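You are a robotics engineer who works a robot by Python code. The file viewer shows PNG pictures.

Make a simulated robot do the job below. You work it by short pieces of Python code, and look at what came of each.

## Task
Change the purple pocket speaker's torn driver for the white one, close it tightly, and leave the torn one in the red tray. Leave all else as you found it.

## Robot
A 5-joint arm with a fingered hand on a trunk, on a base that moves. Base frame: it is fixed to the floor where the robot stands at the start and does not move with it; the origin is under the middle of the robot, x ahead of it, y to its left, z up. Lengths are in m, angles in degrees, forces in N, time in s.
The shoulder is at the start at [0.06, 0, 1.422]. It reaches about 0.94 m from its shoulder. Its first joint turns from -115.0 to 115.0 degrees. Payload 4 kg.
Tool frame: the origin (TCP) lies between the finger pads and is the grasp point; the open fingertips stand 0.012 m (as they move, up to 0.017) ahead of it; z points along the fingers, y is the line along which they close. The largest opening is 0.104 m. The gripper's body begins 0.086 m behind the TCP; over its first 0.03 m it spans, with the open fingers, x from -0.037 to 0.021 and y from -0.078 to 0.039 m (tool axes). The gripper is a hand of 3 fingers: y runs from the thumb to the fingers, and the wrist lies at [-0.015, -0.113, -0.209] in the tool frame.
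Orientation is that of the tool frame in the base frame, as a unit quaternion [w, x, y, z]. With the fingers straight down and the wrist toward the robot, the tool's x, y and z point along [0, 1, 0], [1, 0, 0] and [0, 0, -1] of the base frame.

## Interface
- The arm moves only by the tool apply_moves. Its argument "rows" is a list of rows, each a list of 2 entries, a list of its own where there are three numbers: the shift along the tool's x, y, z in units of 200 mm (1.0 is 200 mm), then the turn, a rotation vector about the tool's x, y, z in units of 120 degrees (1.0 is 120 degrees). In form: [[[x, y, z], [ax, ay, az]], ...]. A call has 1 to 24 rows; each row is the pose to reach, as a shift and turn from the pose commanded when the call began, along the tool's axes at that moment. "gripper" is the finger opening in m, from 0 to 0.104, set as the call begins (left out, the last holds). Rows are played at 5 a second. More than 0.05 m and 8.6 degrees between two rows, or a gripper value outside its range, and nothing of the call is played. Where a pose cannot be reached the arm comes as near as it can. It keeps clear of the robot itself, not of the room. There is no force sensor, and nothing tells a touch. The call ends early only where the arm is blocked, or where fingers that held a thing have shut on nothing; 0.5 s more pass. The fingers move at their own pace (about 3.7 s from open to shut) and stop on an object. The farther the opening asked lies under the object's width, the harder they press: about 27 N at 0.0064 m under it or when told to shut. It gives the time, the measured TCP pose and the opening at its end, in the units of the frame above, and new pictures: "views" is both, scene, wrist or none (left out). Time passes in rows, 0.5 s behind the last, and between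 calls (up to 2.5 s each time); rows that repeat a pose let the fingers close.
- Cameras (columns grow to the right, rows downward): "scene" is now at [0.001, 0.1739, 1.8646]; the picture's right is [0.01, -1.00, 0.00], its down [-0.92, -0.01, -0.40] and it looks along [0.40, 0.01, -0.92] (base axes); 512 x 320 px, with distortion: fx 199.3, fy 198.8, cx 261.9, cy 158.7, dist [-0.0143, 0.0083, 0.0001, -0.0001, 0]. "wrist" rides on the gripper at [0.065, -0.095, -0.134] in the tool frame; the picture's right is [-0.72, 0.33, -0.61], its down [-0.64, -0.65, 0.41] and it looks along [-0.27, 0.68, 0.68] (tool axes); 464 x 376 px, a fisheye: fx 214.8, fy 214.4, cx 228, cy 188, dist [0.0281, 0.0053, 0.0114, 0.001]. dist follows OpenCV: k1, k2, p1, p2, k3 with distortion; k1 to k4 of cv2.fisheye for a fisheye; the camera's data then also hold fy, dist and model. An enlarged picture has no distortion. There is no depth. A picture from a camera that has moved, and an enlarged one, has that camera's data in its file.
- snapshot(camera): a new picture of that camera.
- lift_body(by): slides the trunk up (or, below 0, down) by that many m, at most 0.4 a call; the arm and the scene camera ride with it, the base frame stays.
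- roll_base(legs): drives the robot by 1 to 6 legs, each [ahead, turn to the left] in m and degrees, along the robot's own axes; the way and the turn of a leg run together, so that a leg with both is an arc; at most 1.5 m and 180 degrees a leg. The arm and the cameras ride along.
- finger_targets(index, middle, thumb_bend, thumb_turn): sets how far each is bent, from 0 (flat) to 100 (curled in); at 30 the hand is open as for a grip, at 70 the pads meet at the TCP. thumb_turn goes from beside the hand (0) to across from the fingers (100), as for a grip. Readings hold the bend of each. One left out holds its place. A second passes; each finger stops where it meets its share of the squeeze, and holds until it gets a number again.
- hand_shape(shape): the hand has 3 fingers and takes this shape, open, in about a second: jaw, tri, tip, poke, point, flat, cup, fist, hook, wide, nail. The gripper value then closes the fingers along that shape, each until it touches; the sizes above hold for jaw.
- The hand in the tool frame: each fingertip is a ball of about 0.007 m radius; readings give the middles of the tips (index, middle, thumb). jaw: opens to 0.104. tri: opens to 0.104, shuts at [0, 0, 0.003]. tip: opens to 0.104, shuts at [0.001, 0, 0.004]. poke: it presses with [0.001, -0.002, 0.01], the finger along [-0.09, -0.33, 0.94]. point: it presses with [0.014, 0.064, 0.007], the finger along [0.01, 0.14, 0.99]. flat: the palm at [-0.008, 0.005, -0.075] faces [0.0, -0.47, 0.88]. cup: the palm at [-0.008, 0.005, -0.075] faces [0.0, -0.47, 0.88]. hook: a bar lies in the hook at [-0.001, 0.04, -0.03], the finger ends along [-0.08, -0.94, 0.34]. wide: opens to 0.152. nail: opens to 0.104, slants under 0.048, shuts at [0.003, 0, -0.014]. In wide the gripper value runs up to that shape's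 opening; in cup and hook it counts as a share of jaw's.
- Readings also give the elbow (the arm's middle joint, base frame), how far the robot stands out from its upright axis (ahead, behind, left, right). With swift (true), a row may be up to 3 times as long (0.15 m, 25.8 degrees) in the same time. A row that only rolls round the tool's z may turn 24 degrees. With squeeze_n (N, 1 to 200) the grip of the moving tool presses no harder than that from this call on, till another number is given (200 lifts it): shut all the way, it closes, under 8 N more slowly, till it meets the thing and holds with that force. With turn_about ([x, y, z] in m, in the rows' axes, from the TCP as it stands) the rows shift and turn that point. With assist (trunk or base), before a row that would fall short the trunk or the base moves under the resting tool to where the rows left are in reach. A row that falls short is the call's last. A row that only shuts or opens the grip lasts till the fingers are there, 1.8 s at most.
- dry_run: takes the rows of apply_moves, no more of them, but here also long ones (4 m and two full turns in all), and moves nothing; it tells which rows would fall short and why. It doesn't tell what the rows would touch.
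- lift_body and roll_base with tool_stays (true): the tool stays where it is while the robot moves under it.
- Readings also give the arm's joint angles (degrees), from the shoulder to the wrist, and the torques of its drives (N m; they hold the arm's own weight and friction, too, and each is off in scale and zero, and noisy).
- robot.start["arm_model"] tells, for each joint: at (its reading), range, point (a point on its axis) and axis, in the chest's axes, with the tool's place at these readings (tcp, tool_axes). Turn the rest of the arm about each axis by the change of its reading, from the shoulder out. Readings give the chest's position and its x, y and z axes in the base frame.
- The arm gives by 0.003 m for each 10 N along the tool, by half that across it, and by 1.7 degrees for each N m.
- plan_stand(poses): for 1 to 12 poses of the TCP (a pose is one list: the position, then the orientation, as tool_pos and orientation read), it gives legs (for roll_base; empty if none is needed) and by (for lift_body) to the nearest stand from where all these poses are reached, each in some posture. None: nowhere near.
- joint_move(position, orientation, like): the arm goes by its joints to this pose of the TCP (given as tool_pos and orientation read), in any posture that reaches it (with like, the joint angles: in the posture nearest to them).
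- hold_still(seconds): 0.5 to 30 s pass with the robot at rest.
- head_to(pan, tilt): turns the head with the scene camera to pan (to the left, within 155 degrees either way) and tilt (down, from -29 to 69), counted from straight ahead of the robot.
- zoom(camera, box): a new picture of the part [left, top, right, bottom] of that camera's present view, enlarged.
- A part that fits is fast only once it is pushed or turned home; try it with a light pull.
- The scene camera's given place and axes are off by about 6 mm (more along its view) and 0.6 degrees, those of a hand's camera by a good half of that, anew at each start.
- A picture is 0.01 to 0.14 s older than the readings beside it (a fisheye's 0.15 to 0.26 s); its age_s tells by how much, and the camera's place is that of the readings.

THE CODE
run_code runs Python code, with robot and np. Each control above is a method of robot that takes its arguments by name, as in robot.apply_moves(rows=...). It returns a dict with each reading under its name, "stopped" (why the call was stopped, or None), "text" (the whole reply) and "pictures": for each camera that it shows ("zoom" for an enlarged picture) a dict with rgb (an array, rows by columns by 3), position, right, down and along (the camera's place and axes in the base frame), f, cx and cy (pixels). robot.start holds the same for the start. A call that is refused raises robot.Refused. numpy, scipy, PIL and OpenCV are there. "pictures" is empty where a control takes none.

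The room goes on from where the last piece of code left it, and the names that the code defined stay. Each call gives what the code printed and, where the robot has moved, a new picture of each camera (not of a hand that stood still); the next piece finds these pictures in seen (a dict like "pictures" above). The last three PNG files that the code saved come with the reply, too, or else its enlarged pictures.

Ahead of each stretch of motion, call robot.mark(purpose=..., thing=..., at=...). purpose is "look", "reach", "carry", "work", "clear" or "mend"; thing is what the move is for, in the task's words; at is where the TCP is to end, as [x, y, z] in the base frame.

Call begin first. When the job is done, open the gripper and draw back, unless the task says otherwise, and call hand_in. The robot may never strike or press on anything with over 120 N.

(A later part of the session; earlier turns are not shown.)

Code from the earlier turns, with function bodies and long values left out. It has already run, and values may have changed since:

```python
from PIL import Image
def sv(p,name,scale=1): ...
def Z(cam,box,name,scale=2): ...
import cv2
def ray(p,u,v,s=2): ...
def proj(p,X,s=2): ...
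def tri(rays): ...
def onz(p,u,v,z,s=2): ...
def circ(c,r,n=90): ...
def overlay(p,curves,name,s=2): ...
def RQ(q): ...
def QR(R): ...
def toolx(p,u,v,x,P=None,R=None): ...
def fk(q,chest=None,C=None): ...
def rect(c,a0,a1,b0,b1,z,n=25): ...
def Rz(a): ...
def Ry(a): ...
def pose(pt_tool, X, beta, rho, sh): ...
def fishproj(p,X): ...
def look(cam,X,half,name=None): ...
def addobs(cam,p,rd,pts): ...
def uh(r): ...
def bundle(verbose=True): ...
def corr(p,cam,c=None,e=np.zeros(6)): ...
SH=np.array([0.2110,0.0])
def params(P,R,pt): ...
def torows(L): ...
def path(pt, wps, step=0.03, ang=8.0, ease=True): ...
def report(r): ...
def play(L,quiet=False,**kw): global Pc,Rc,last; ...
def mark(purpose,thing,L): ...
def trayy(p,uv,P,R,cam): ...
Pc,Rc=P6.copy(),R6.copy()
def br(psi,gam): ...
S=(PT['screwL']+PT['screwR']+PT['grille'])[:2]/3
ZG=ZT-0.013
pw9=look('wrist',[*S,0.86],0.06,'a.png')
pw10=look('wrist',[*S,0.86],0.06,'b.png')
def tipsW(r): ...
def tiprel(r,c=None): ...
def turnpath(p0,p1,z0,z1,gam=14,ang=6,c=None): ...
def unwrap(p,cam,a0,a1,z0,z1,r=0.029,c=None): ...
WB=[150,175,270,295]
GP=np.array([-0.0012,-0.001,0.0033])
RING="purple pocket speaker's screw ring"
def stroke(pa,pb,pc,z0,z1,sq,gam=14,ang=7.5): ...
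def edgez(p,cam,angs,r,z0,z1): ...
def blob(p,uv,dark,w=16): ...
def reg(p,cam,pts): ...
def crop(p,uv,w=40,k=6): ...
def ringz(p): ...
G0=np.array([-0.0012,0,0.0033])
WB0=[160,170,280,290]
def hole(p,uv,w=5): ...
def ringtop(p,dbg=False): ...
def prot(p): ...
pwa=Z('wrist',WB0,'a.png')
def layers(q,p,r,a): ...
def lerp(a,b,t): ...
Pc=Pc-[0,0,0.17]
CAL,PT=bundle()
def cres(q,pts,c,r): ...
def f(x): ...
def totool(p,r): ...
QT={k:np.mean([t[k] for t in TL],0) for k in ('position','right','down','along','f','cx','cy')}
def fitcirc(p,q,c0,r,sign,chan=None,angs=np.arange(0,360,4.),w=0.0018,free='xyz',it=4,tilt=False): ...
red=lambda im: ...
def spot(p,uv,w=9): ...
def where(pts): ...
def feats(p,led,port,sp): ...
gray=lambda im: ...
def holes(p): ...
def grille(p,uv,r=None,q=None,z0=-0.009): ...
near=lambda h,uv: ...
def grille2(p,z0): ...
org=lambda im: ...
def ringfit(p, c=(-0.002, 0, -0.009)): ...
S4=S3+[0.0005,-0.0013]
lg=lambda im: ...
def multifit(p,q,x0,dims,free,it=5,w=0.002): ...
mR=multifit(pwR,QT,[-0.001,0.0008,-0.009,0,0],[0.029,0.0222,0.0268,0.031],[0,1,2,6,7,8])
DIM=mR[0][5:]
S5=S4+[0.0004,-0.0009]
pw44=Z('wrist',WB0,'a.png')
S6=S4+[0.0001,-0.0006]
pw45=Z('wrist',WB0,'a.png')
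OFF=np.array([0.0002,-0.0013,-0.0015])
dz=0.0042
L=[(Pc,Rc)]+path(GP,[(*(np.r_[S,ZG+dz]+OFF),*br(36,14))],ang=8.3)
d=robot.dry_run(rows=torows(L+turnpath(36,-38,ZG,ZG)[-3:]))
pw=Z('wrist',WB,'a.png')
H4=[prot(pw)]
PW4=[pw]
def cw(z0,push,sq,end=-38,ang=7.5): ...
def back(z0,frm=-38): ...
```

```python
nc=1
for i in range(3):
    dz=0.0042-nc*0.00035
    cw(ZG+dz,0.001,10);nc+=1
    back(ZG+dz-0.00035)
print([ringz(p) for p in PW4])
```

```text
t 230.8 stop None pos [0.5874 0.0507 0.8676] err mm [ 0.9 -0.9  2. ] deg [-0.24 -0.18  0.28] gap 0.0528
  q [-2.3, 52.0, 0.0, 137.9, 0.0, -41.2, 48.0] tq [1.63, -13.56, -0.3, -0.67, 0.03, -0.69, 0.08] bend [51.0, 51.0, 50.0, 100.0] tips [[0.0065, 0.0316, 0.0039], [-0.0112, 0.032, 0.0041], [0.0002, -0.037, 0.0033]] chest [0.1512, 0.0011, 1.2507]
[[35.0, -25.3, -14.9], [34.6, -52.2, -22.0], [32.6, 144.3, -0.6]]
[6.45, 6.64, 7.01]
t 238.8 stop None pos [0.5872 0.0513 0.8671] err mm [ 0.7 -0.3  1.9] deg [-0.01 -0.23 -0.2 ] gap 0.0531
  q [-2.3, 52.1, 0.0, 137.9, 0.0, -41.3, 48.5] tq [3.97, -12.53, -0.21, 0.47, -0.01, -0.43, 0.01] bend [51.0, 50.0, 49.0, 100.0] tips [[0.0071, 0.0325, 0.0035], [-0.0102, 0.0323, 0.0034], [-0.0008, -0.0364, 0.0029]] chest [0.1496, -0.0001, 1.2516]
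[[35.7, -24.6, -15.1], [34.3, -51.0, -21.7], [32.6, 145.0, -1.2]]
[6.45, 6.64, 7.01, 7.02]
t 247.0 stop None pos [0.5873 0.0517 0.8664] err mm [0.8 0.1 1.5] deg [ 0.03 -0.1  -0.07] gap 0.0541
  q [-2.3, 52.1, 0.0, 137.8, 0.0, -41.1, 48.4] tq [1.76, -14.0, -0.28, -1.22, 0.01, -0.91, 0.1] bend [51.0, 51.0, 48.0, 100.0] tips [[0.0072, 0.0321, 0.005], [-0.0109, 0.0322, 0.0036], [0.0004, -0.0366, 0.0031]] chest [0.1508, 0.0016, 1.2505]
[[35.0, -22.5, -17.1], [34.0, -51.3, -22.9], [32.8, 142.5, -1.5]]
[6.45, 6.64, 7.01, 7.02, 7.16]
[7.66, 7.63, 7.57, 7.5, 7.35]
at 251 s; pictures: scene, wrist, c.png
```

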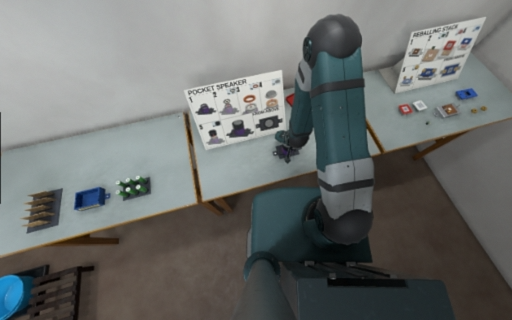

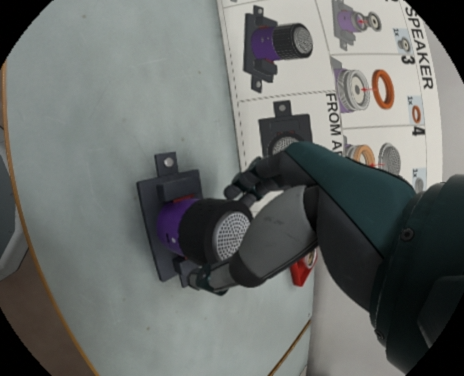

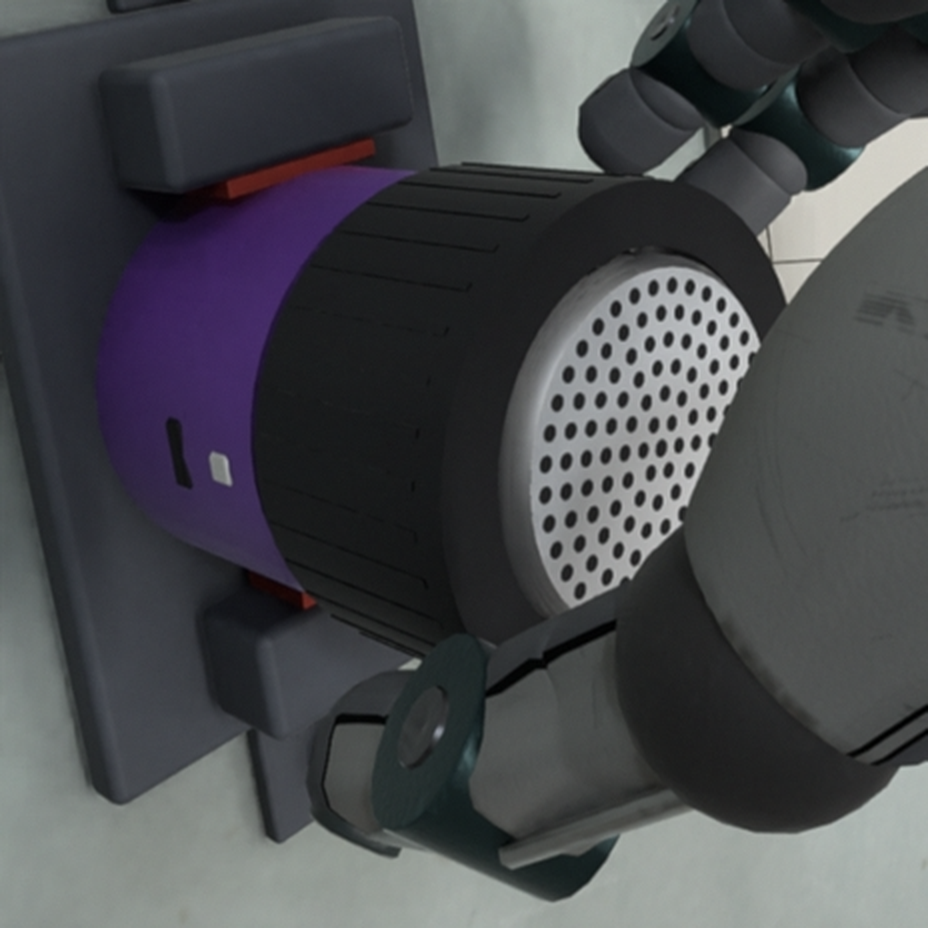

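```python
H5=[ringz(PW4[-1])]
for i in range(9):
    dz=0.0042-nc*0.00035
    r=cw(ZG+dz,0.0005,12);nc+=1
    back(ZG+max(0,dz-0.00035));H5.append(ringz(PW4[-1]));print(nc,H5)
    if abs(r['joint torques'][6])>0.27 or H5[-1]<5.1: break
```

```text
t 255.1 stop None pos [0.5875 0.0512 0.8655] err mm [ 1.  -0.4  0.5] deg [-0.07 -0.21  0.17] gap 0.053
  q [-2.2, 52.1, 0.0, 137.7, 0.0, -41.2, 48.0] tq [2.69, -13.51, -0.34, -0.26, 0.01, -0.59, 0.1] bend [52.0, 52.0, 50.0, 99.0] tips [[0.0071, 0.0314, 0.0046], [-0.0111, 0.0324, 0.0028], [0.0015, -0.0378, 0.0025]] chest [0.1517, 0.0003, 1.2513]
[[34.8, -23.1, -17.4], [35.0, -52.0, -23.1], [33.4, 141.9, -1.2]]
[6.45, 6.64, 7.01, 7.02, 7.16, 7.23]
5 [7.35, 7.46]
t 263.3 stop None pos [0.5881 0.0512 0.8665] err mm [ 1.6 -0.4  1.8] deg [-0.25 -0.14  0.13] gap 0.0531
  q [-2.3, 52.2, 0.0, 137.7, 0.0, -41.1, 48.1] tq [3.03, -13.74, -0.04, -1.07, -0.02, -0.82, 0.08] bend [51.0, 51.0, 49.0, 100.0] tips [[0.0069, 0.0317, 0.0051], [-0.0106, 0.0313, 0.0034], [0.0002, -0.0368, 0.0034]] chest [0.1498, 0.0007, 1.2504]
[[35.5, -22.8, -17.0], [34.1, -50.7, -22.1], [32.2, 142.6, -1.8]]
[6.45, 6.64, 7.01, 7.02, 7.16, 7.23, 8.31]
6 [7.35, 7.46, 7.36]
t 271.5 stop None pos [0.5887 0.0509 0.8664] err mm [ 2.2 -0.7  2.1] deg [-0.24 -0.43  0.22] gap 0.0529
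  q [-2.2, 52.2, 0.0, 137.7, 0.0, -41.5, 47.9] tq [2.44, -11.96, -0.15, 1.81, 0.01, 0.09, -0.01] bend [52.0, 51.0, 48.0, 100.0] tips [[0.0067, 0.0306, 0.005], [-0.0117, 0.0325, 0.0035], [-0.0013, -0.0376, 0.0038]] chest [0.1507, 0.0012, 1.2507]
[[35.1, -22.8, -16.7], [36.0, -51.2, -22.9], [32.6, 144.7, -2.8]]
[6.45, 6.64, 7.01, 7.02, 7.16, 7.23, 8.31, 8.42]
7 [7.35, 7.46, 7.36, 7.0]
t 279.6 stop None pos [0.5874 0.0518 0.8655] err mm [0.9 0.2 1.5] deg [-0.03 -0.27 -0.  ] gap 0.0539
  q [-2.3, 52.4, 0.0, 137.7, 0.0, -41.5, 48.3] tq [2.28, -14.11, -0.25, -1.19, 0.01, -0.98, 0.08] bend [51.0, 51.0, 48.0, 100.0] tips [[0.0062, 0.0312, 0.0031], [-0.0111, 0.0318, 0.0028], [-0.0001, -0.0379, 0.0035]] chest [0.1497, 0.0009, 1.2516]
[[34.2, -24.7, -16.4], [33.9, -51.9, -23.0], [34.2, 142.9, -2.7]]
[6.45, 6.64, 7.01, 7.02, 7.16, 7.23, 8.31, 8.42, 8.45]
8 [7.35, 7.46, 7.36, 7.0, 6.82]
t 288.0 stop None pos [0.5884 0.0493 0.8654] err mm [ 1.9 -2.3  1.8] deg [-0.35 -0.44  0.05] gap 0.0525
  q [-2.0, 52.4, 0.0, 137.6, 0.0, -41.5, 48.0] tq [3.09, -12.44, -0.29, 1.11, 0.02, -0.22, 0.04] bend [53.0, 53.0, 48.0, 100.0] tips [[0.0057, 0.0297, 0.0042], [-0.0113, 0.031, 0.0023], [0.0007, -0.0385, 0.0031]] chest [0.1513, 0.0005, 1.2514]
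[[34.5, -27.3, -17.1], [36.1, -54.0, -22.3], [32.4, 144.4, -2.2]]
[6.45, 6.64, 7.01, 7.02, 7.16, 7.23, 8.31, 8.42, 8.45, 8.47]
9 [7.35, 7.46, 7.36, 7.0, 6.82, 6.44]
t 296.4 stop None pos [0.5871 0.0515 0.8652] err mm [ 0.6 -0.1  1.9] deg [-0.35 -0.19  0.11] gap 0.0538
  q [-2.2, 52.4, 0.0, 137.5, 0.0, -41.0, 48.1] tq [3.18, -14.34, -0.27, -2.43, 0.01, -1.14, 0.14] bend [51.0, 51.0, 48.0, 100.0] tips [[0.0063, 0.0311, 0.004], [-0.011, 0.0325, 0.0025], [-0.0006, -0.0379, 0.0033]] chest [0.1516, 0.0007, 1.2515]
[[33.9, -24.5, -17.4], [34.8, -52.3, -23.0], [34.3, 144.6, -3.1]]
[6.45, 6.64, 7.01, 7.02, 7.16, 7.23, 8.31, 8.42, 8.45, 8.47, 8.74]
10 [7.35, 7.46, 7.36, 7.0, 6.82, 6.44, 6.02]
t 304.7 stop None pos [0.5875 0.0497 0.8652] err mm [ 1.  -1.9  2.3] deg [-0.41 -0.36  0.18] gap 0.0525
  q [-2.1, 52.5, 0.0, 137.5, 0.0, -41.5, 47.9] tq [1.08, -13.44, -0.21, 0.26, -0.01, -0.46, 0.06] bend [52.0, 52.0, 48.0, 100.0] tips [[0.0071, 0.0297, 0.0037], [-0.0096, 0.0309, 0.0044], [-0.0008, -0.0394, 0.0028]] chest [0.152, 0.0007, 1.2515]
[[33.9, -25.6, -16.4], [34.1, -51.1, -23.7], [34.4, 147.3, -2.5]]
[6.45, 6.64, 7.01, 7.02, 7.16, 7.23, 8.31, 8.42, 8.45, 8.47, 8.74, 8.73]
11 [7.35, 7.46, 7.36, 7.0, 6.82, 6.44, 6.02, 5.62]
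t 312.8 stop None pos [0.5883 0.0504 0.8639] err mm [ 1.8 -1.2  1.3] deg [-0.12 -0.3  -0.12] gap 0.0525
  q [-2.2, 52.7, 0.0, 137.4, 0.0, -41.5, 48.2] tq [4.17, -14.36, -0.05, -1.25, -0.01, -0.76, 0.06] bend [52.0, 51.0, 49.0, 100.0] tips [[0.0074, 0.0296, 0.0042], [-0.0105, 0.0321, 0.0036], [0.0004, -0.0383, 0.0026]] chest [0.1498, 0.0006, 1.2515]
[[34.3, -23.3, -18.1], [35.5, -50.9, -25.1], [32.8, 143.6, -3.3]]
[6.45, 6.64, 7.01, 7.02, 7.16, 7.23, 8.31, 8.42, 8.45, 8.47, 8.74, 8.73, 9.78]
12 [7.35, 7.46, 7.36, 7.0, 6.82, 6.44, 6.02, 5.62, 5.38]
t 320.9 stop None pos [0.5873 0.0496 0.8636] err mm [ 0.8 -2.   1.4] deg [-0.24 -0.37 -0.03] gap 0.053
  q [-2.2, 52.9, 0.0, 137.4, 0.0, -41.8, 48.1] tq [3.25, -15.45, -0.22, -2.49, 0.0, -1.22, 0.12] bend [52.0, 52.0, 49.0, 100.0] tips [[0.0062, 0.0315, 0.0044], [-0.0103, 0.0328, 0.0033], [-0.0002, -0.0376, 0.0032]] chest [0.1502, 0.0009, 1.2516]
[[35.2, -27.3, -19.4], [36.3, -52.4, -25.1], [32.7, 146.4, -4.6]]
[6.45, 6.64, 7.01, 7.02, 7.16, 7.23, 8.31, 8.42, 8.45, 8.47, 8.74, 8.73, 9.78, 10.63]
13 [7.35, 7.46, 7.36, 7.0, 6.82, 6.44, 6.02, 5.62, 5.38, 5.0]
at 325 s; pictures: scene, wrist, c.png
```

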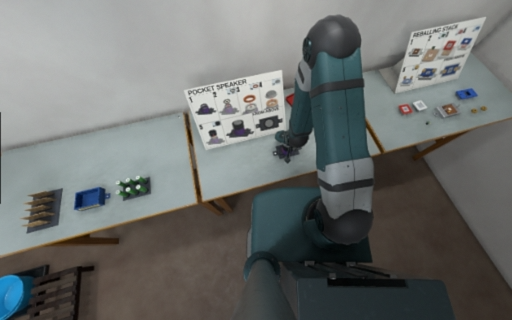

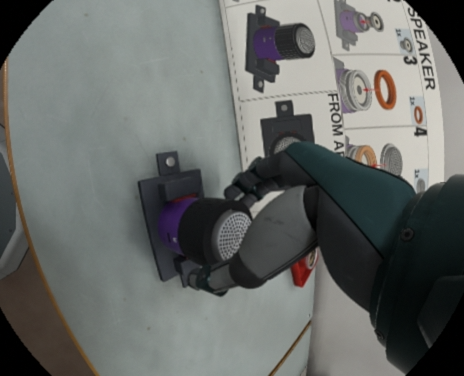

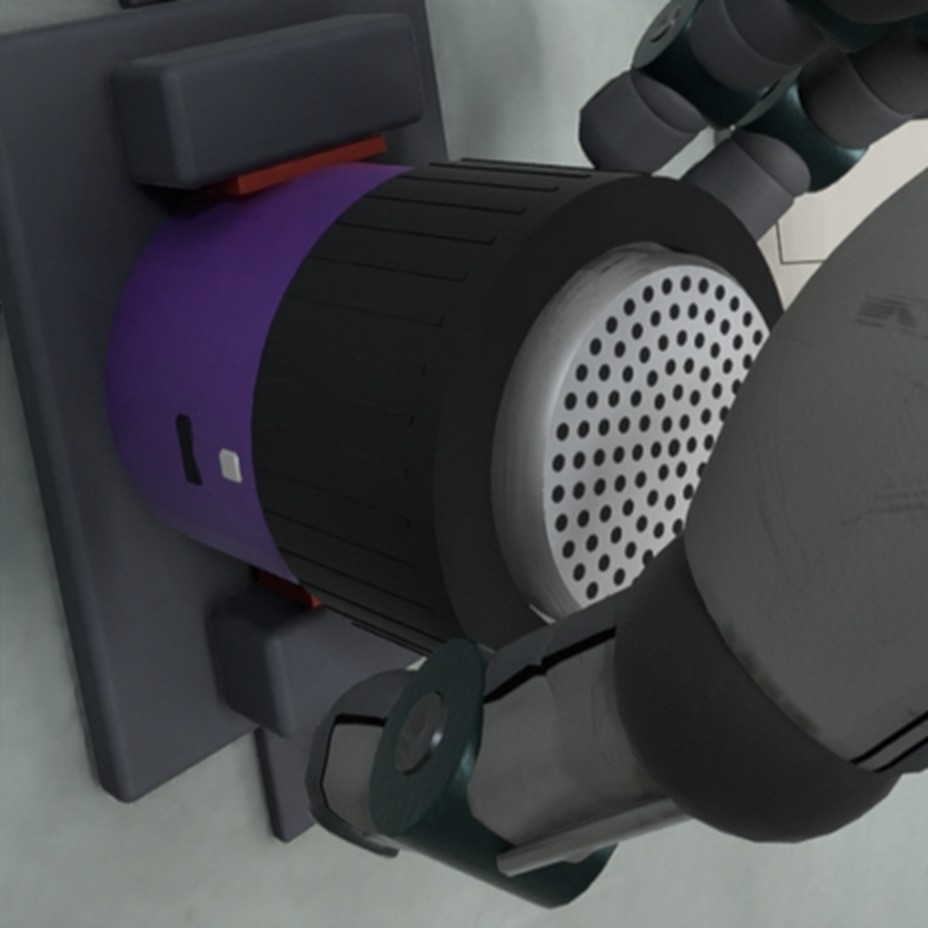

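```python
L=[(Pc,Rc)]*2+turnpath(36,0,ZG-0.0002,ZG-0.0005,ang=6)
mark('work',RING,L);r=play(L,gripper=0.04,squeeze_n=27);print(tiprel(r));psi=0
FIN=[(psi,Z('wrist',WB0,'a.png'),r)]
while abs(r['joint torques'][6])<0.45 and psi>-35:
    L=turnpath(psi,psi-12,ZG-0.0005,ZG-0.0005,ang=5);psi-=12
    mark('work',RING,L);r=play(L);print(psi,tiprel(r));FIN.append((psi,Z('wrist',WB0,'b.png'),r))
```

```text
t 328.3 stop None pos [0.5878 0.0536 0.8642] err mm [ 1.  -0.6  2.2] deg [-0.18 -0.51  0.38] gap 0.0482
  q [-5.9, 48.5, 0.0, 130.9, 0.0, -22.8, -0.6] tq [2.54, -12.95, -0.27, -1.41, 0.01, -0.32, -0.06] bend [51.0, 53.0, 51.0, 99.0] tips [[0.0071, 0.0312, 0.0031], [-0.0106, 0.0298, 0.0036], [0.0017, -0.0372, 0.0027]] chest [0.1507, 0.0001, 1.251]
[[33.0, 17.2, -20.2], [33.0, -14.0, -20.3], [34.0, -175.2, -3.8]]
t 329.6 stop None pos [0.5877 0.0522 0.8648] err mm [ 0.7 -1.2  2.7] deg [-0.22 -0.57  0.18] gap 0.0481
  q [-4.3, 48.8, 0.0, 132.1, 0.0, -25.1, 14.1] tq [4.93, -14.45, -0.03, -3.6, -0.03, -0.91, -0.06] bend [52.0, 52.0, 51.0, 99.0] tips [[0.008, 0.0309, 0.0038], [-0.0114, 0.0312, 0.0028], [0.0007, -0.0365, 0.0022]] chest [0.15, 0.0004, 1.2498]
-12 [[33.1, 4.5, -19.3], [34.8, -28.6, -20.4], [33.0, 173.8, -2.9]]
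t 331.1 stop None pos [0.5884 0.0507 0.8643] err mm [ 1.4 -1.9  2.1] deg [-0.29 -0.66  0.02] gap 0.0475
  q [-3.0, 49.7, 0.0, 134.1, 0.0, -30.0, 29.1] tq [6.43, -13.66, -0.49, -2.67, 0.02, -0.58, -0.09] bend [52.0, 53.0, 51.0, 99.0] tips [[0.008, 0.0305, 0.0047], [-0.0097, 0.0298, 0.0032], [0.0007, -0.0365, 0.0022]] chest [0.15, 0.0006, 1.2499]
-24 [[34.2, -9.1, -19.5], [34.0, -39.1, -21.7], [31.5, 160.8, -3.3]]
t 332.4 stop None pos [0.5878 0.0512 0.8645] err mm [ 1.2 -0.5  2.3] deg [-0.4  -0.47  0.7 ] gap 0.0462
  q [-2.5, 51.8, 0.0, 136.8, 0.0, -39.0, 44.7] tq [2.7, -12.28, -0.06, -0.13, 0.0, -0.31, 0.23] bend [53.0, 52.0, 52.0, 100.0] tips [[0.0083, 0.0289, 0.004], [-0.0102, 0.0311, 0.003], [-0.0052, -0.0378, 0.0029]] chest [0.1501, 0.0001, 1.2499]
-36 [[33.0, -18.3, -16.9], [34.0, -48.7, -23.1], [34.2, 154.9, -5.3]]
at 332 s; pictures: scene, wrist, a.png, b.png
```

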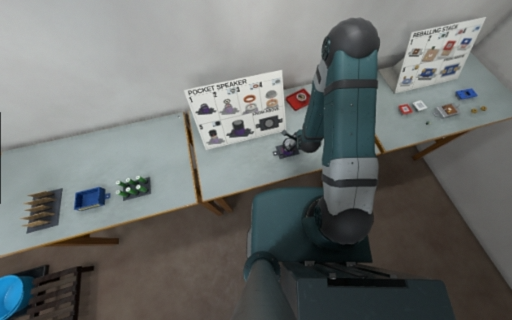

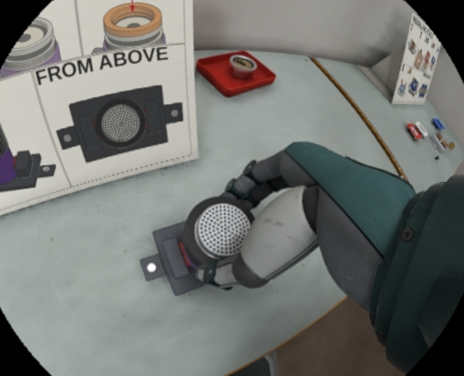

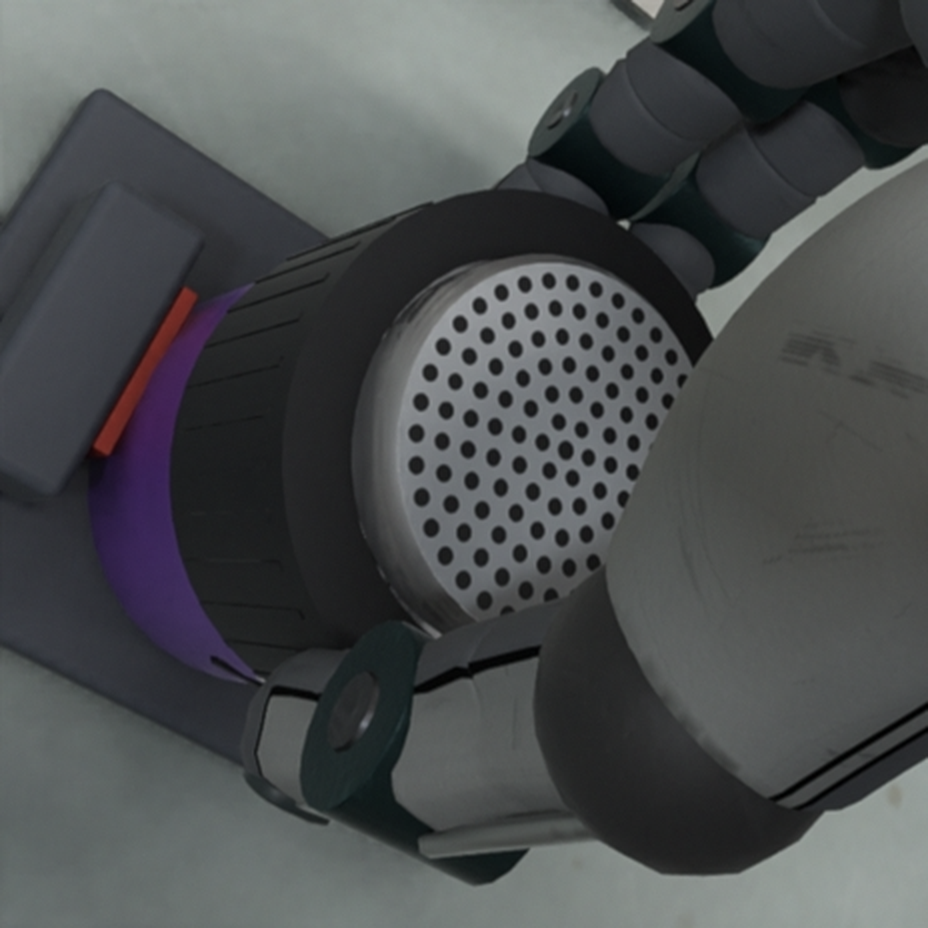

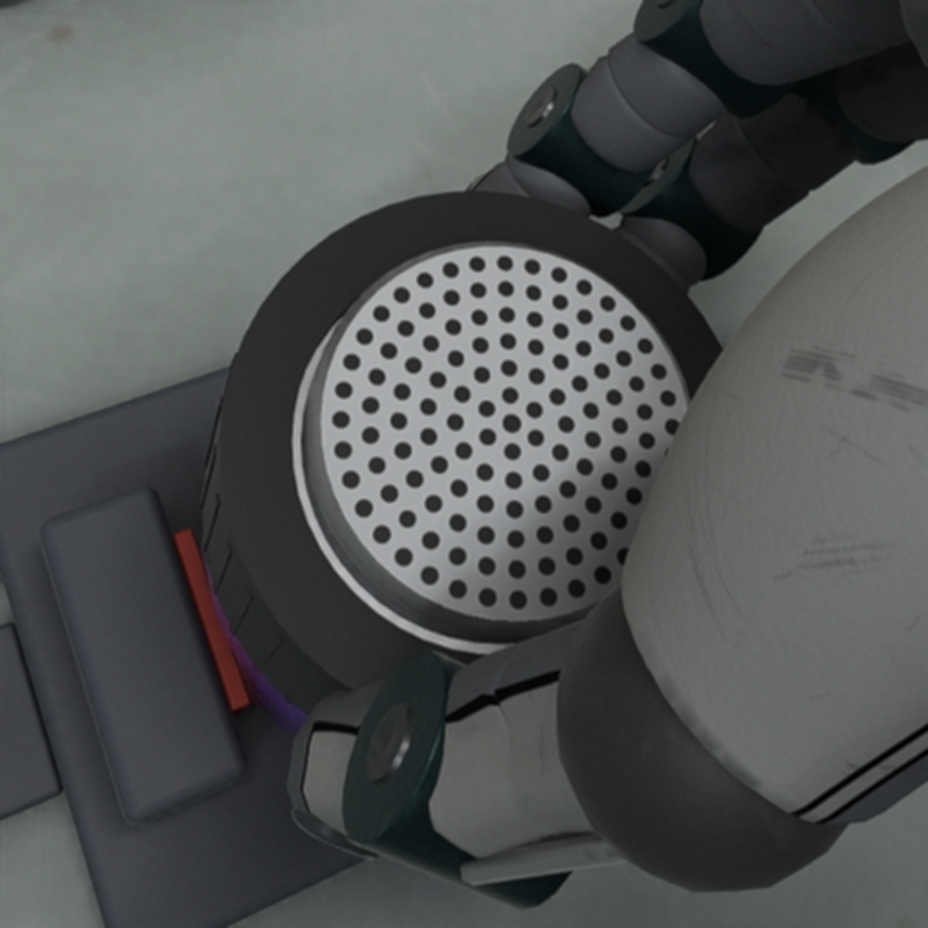

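```python
L=[(Pc,Rc)]+turnpath(-36,14,ZG-0.0005,ZG-0.001,ang=8.3)
mark('reach',RING,L);play(L,gripper=0.072)
L=turnpath(14,6,ZG-0.001,ZG-0.001,ang=4)
mark('work',RING,L);r=play([(Pc,Rc)]*2,gripper=0.04,squeeze_n=27)
FIN2=[(14,Z('wrist',WB0,'a.png'),r)]
def ribphase(p):
    q=corr(p,'wrist');h=holes(p);uv=proj(q,PT['grille'])[0]
    # shift the camera so that the ring's foot and hole fit, then read the ribs' phase
    a0=np.degrees(np.arctan2(q['position'][1]-S[1],q['position'][0]-S[0]))
    c=fitcirc(p,q,[*S,0.8435],0.0293,1,lambda im:im[...,2],angs=np.arange(a0-45,a0+40,2.),free='xy',w=0.003)[0][:2]
    im=unwrap(p,'wrist',a0-60,a0+45,0.847,0.870,0.0293,c);g=im.astype(float).mean((0,2));g=g-cv2.GaussianBlur(g[None],(0,0),12)[0];A=np.arange(a0-60,a0+45,0.2)[:len(g)]
    out=[]
    for lo,hi in ((-52,-15),(15,42)):
        m=(A>a0+lo)&(A<a0+hi);out.append(round(float(np.angle(np.sum(np.clip(-g[m],0,None)**2*np.exp(2j*np.pi*A[m]/10)))/2/np.pi*10%10),1))
    return out
psi=14
for stp in (8,6,6):
    L=turnpath(psi,psi-stp,ZG-0.001,ZG-0.001,ang=4);psi-=stp
    mark('work',RING,L);r=play(L);print(psi,tiprel(r));FIN2.append((psi,Z('wrist',WB0,'b.png'),r))
    if abs(r['joint torques'][6])>0.6: break
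print([(a,ribphase(p)) for a,p,r in FIN+FIN2],'start',ribphase(pw9),ribphase(pw10))
```

```text
t 335.7 stop None pos [0.5876 0.0548 0.8636] err mm [ 1.5 -0.1  2.2] deg [-0.05 -0.06  0.14] gap 0.0709
  q [-7.8, 48.4, 0.0, 130.9, 0.0, -23.1, -17.2] tq [-0.73, -13.69, -0.3, -2.04, 0.02, -0.56, 0.04] bend [42.0, 42.0, 43.0, 99.0] tips [[0.0054, 0.0425, 0.0039], [-0.0113, 0.0428, 0.0045], [-0.0008, -0.044, 0.0028]] chest [0.1511, 0.0001, 1.2522]
t 337.0 stop None pos [0.5857 0.0568 0.8629] err mm [-0.4  1.9  1.5] deg [ 0.05 -0.3  -0.  ] gap 0.0489
  q [-7.9, 48.5, 0.0, 131.1, 0.0, -23.8, -17.1] tq [-0.87, -14.91, -0.2, -3.22, -0.02, -0.98, 0.08] bend [50.0, 51.0, 52.0, 100.0] tips [[0.0058, 0.0333, 0.0045], [-0.0115, 0.0325, 0.0041], [0.0003, -0.0347, 0.003]] chest [0.1509, -0.0001, 1.2522]
t 338.3 stop None pos [0.5859 0.0572 0.8616] err mm [-0.6  2.7  0.1] deg [ 0.04 -0.57  0.57] gap 0.0471
  q [-7.3, 48.6, 0.0, 131.0, 0.0, -23.3, -7.3] tq [-1.61, -15.53, -0.22, -4.5, -0.03, -0.99, 0.36] bend [51.0, 51.0, 52.0, 100.0] tips [[0.0074, 0.031, 0.0042], [-0.0105, 0.0316, 0.0033], [-0.0061, -0.0363, 0.0032]] chest [0.1509, -0.0002, 1.2521]
6 [[32.3, 31.2, -24.1], [32.7, -0.7, -22.5], [34.5, -161.0, -6.8]]
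t 339.4 stop None pos [0.5857 0.0607 0.8631] err mm [-1.1  6.5  1.6] deg [-0.04 -0.49  1.52] gap 0.0462
  q [-7.1, 48.7, 0.0, 131.0, 0.0, -23.2, -0.4] tq [-4.59, -15.66, -0.29, -3.7, 0.0, -1.04, 0.79] bend [52.0, 51.0, 57.0, 100.0] tips [[0.0072, 0.0299, 0.0035], [-0.011, 0.0326, 0.0033], [-0.0083, -0.0357, 0.002]] chest [0.1512, -0.0013, 1.2504]
0 [[32.8, 31.9, -21.4], [32.9, -0.6, -21.8], [33.6, -169.4, -4.6]]
[(0, [2.4, 2.0]), (-12, [2.1, 1.9]), (-24, [8.8, 9.7]), (-36, [4.3, 4.0]), (14, [5.9, 5.6]), (6, [5.4, 5.0]), (0, [5.1, 5.5])] start [6.1, 7.8] [5.2, 6.8]
at 339 s; pictures: scene, wrist, a.png, b.png
```

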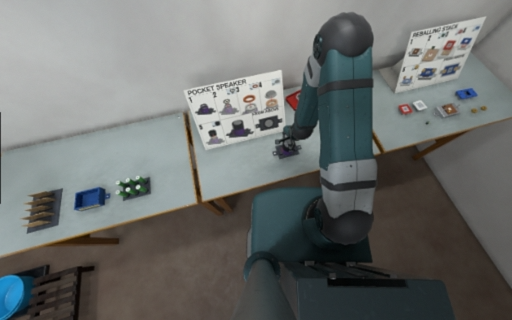

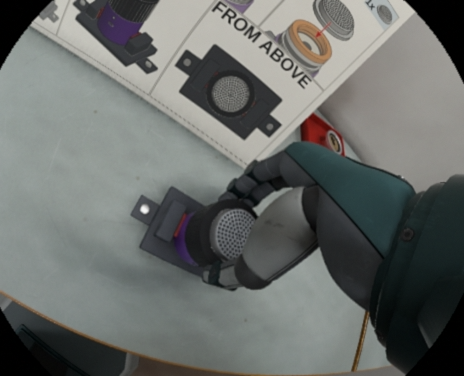

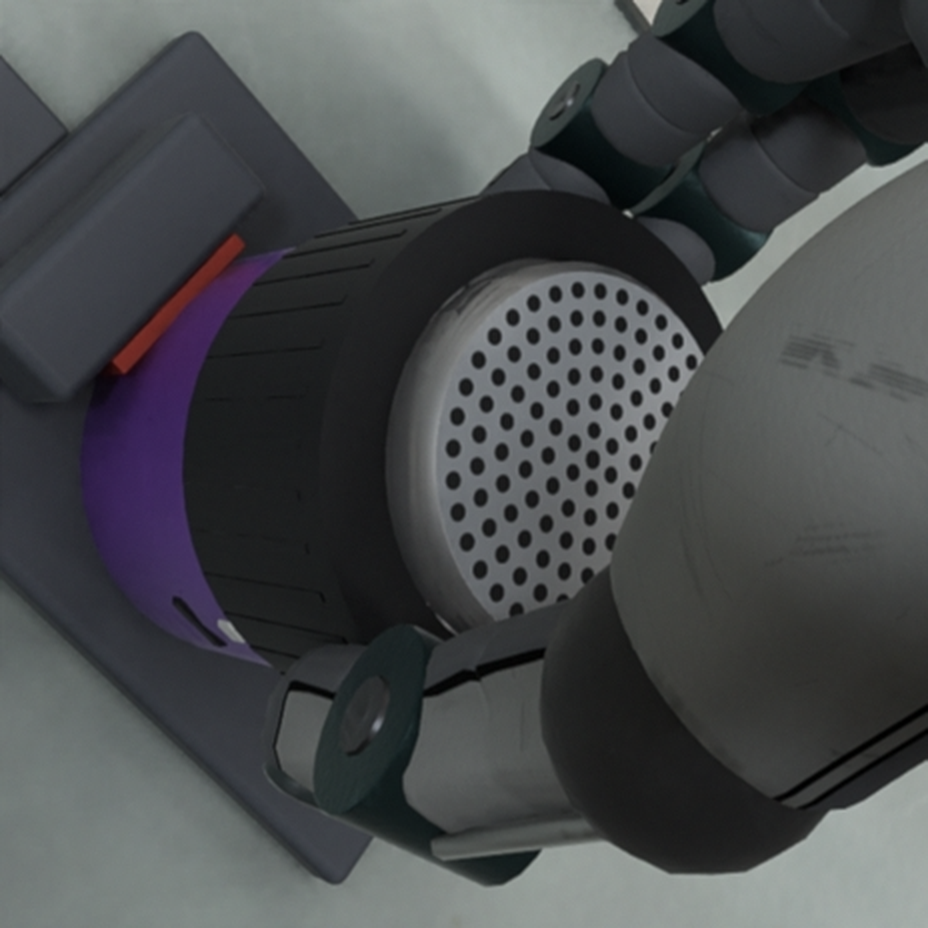

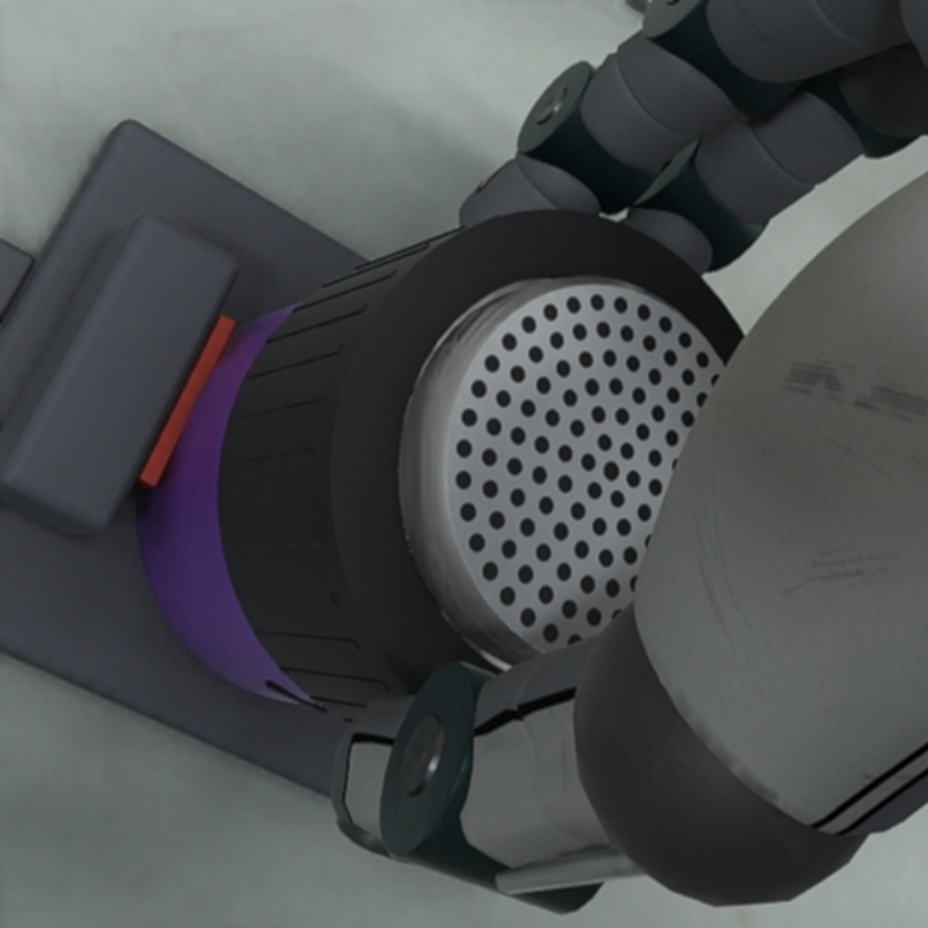

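```python
L0=turnpath(0,10,ZG-0.001,ZG-0.0005,ang=6)
robot.mark(purpose='clear',thing=RING,at=[0.59,-0.08,0.963])
play(L0,quiet=True)
b=br(10,14)
L=[(Pc,Rc)]+path(GP,[(*S,0.905,*b,0.015),(S[0],S[1]-0.025,0.935,26,8,0.025),(0.59,-0.08,0.96,32,0,0.03)])
mark('clear',RING,L);r=play(L,gripper=0.085)
pe=look('scene',[*S,0.86],0.05,'a.png');pt_=look('scene',[0.895,-0.03,0.81],0.1,'b.png');pwe=look('wrist',[*S,0.85],0.06,'c.png')
```

```text
t 344.3 stop None pos [ 0.5921 -0.077   0.9646] err mm [0.6 2.1 1.4] deg [0.14 0.12 0.07] gap 0.0856
  q [13.7, 29.7, 0.0, 141.2, 0.0, -22.9, 0.1] tq [0.47, -10.92, -0.47, -3.07, 0.04, -0.67, -0.02] bend [38.0, 37.0, 37.0, 98.0] tips [[0.0062, 0.0484, 0.0037], [-0.011, 0.0491, 0.0043], [0.0, -0.0513, 0.0034]] chest [0.1512, 0.0002, 1.2506]
at 344 s; pictures: scene, wrist, a.png, b.png, c.png
```

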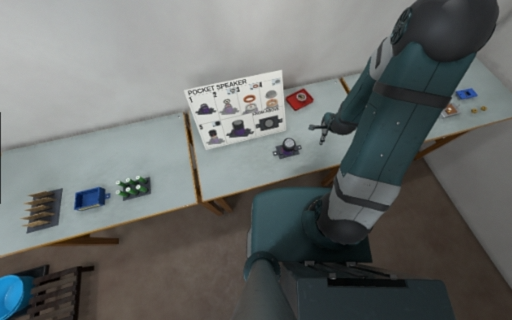

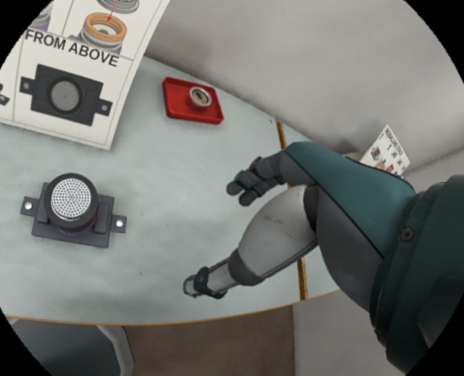

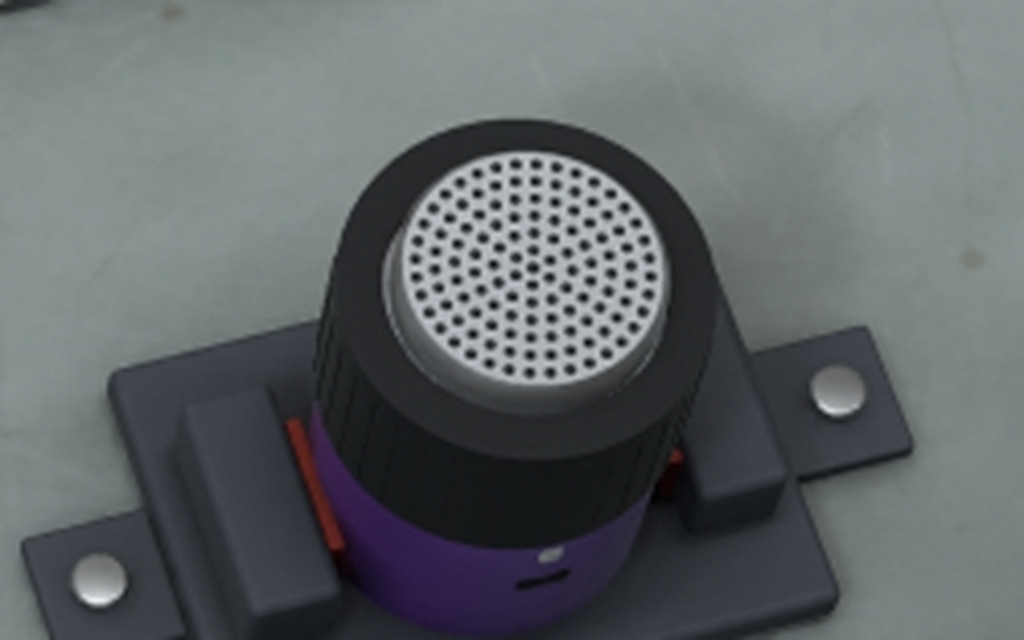

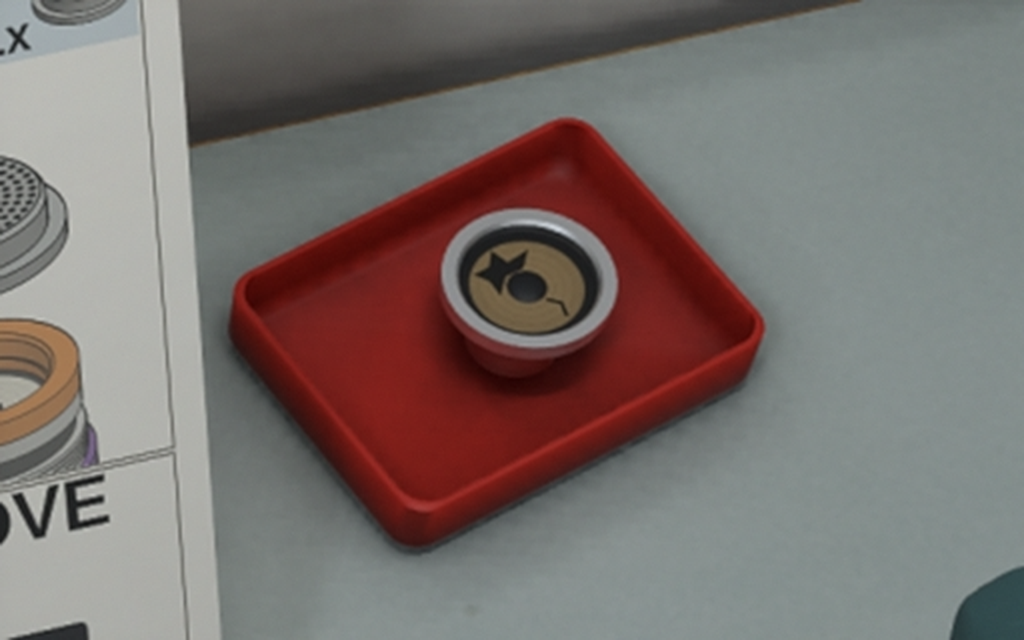

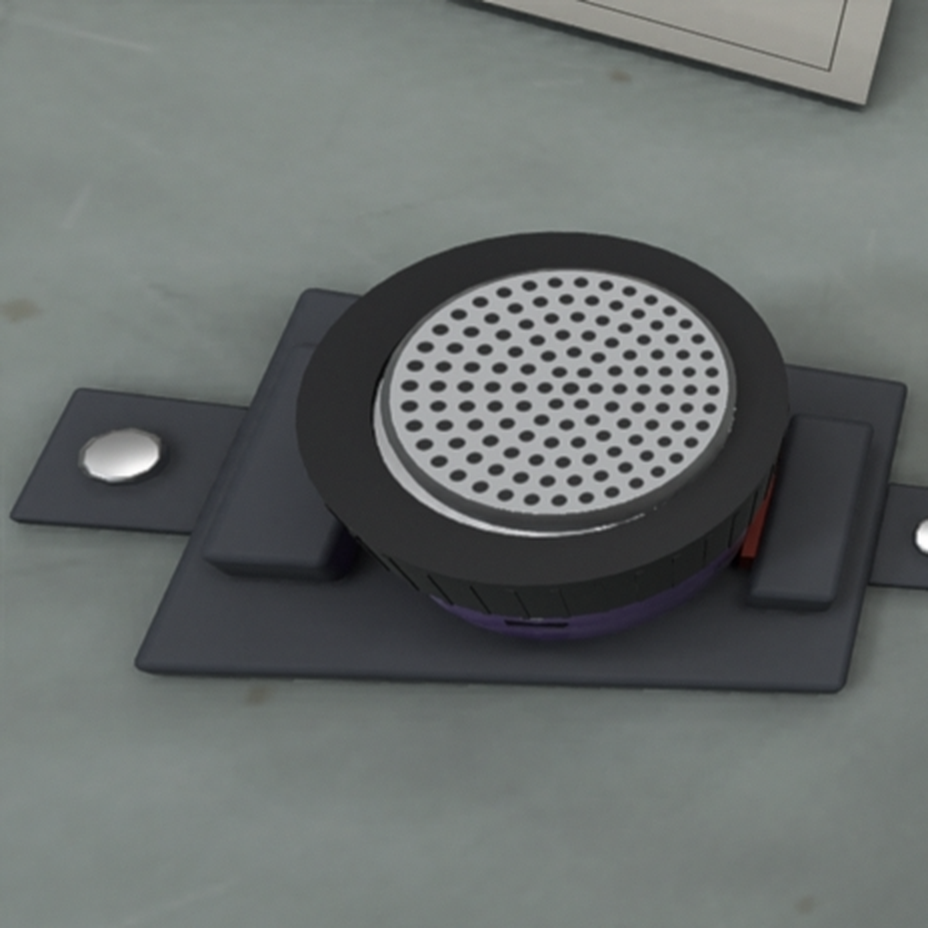

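Request:
hand_in()

```text
Handed in.
```

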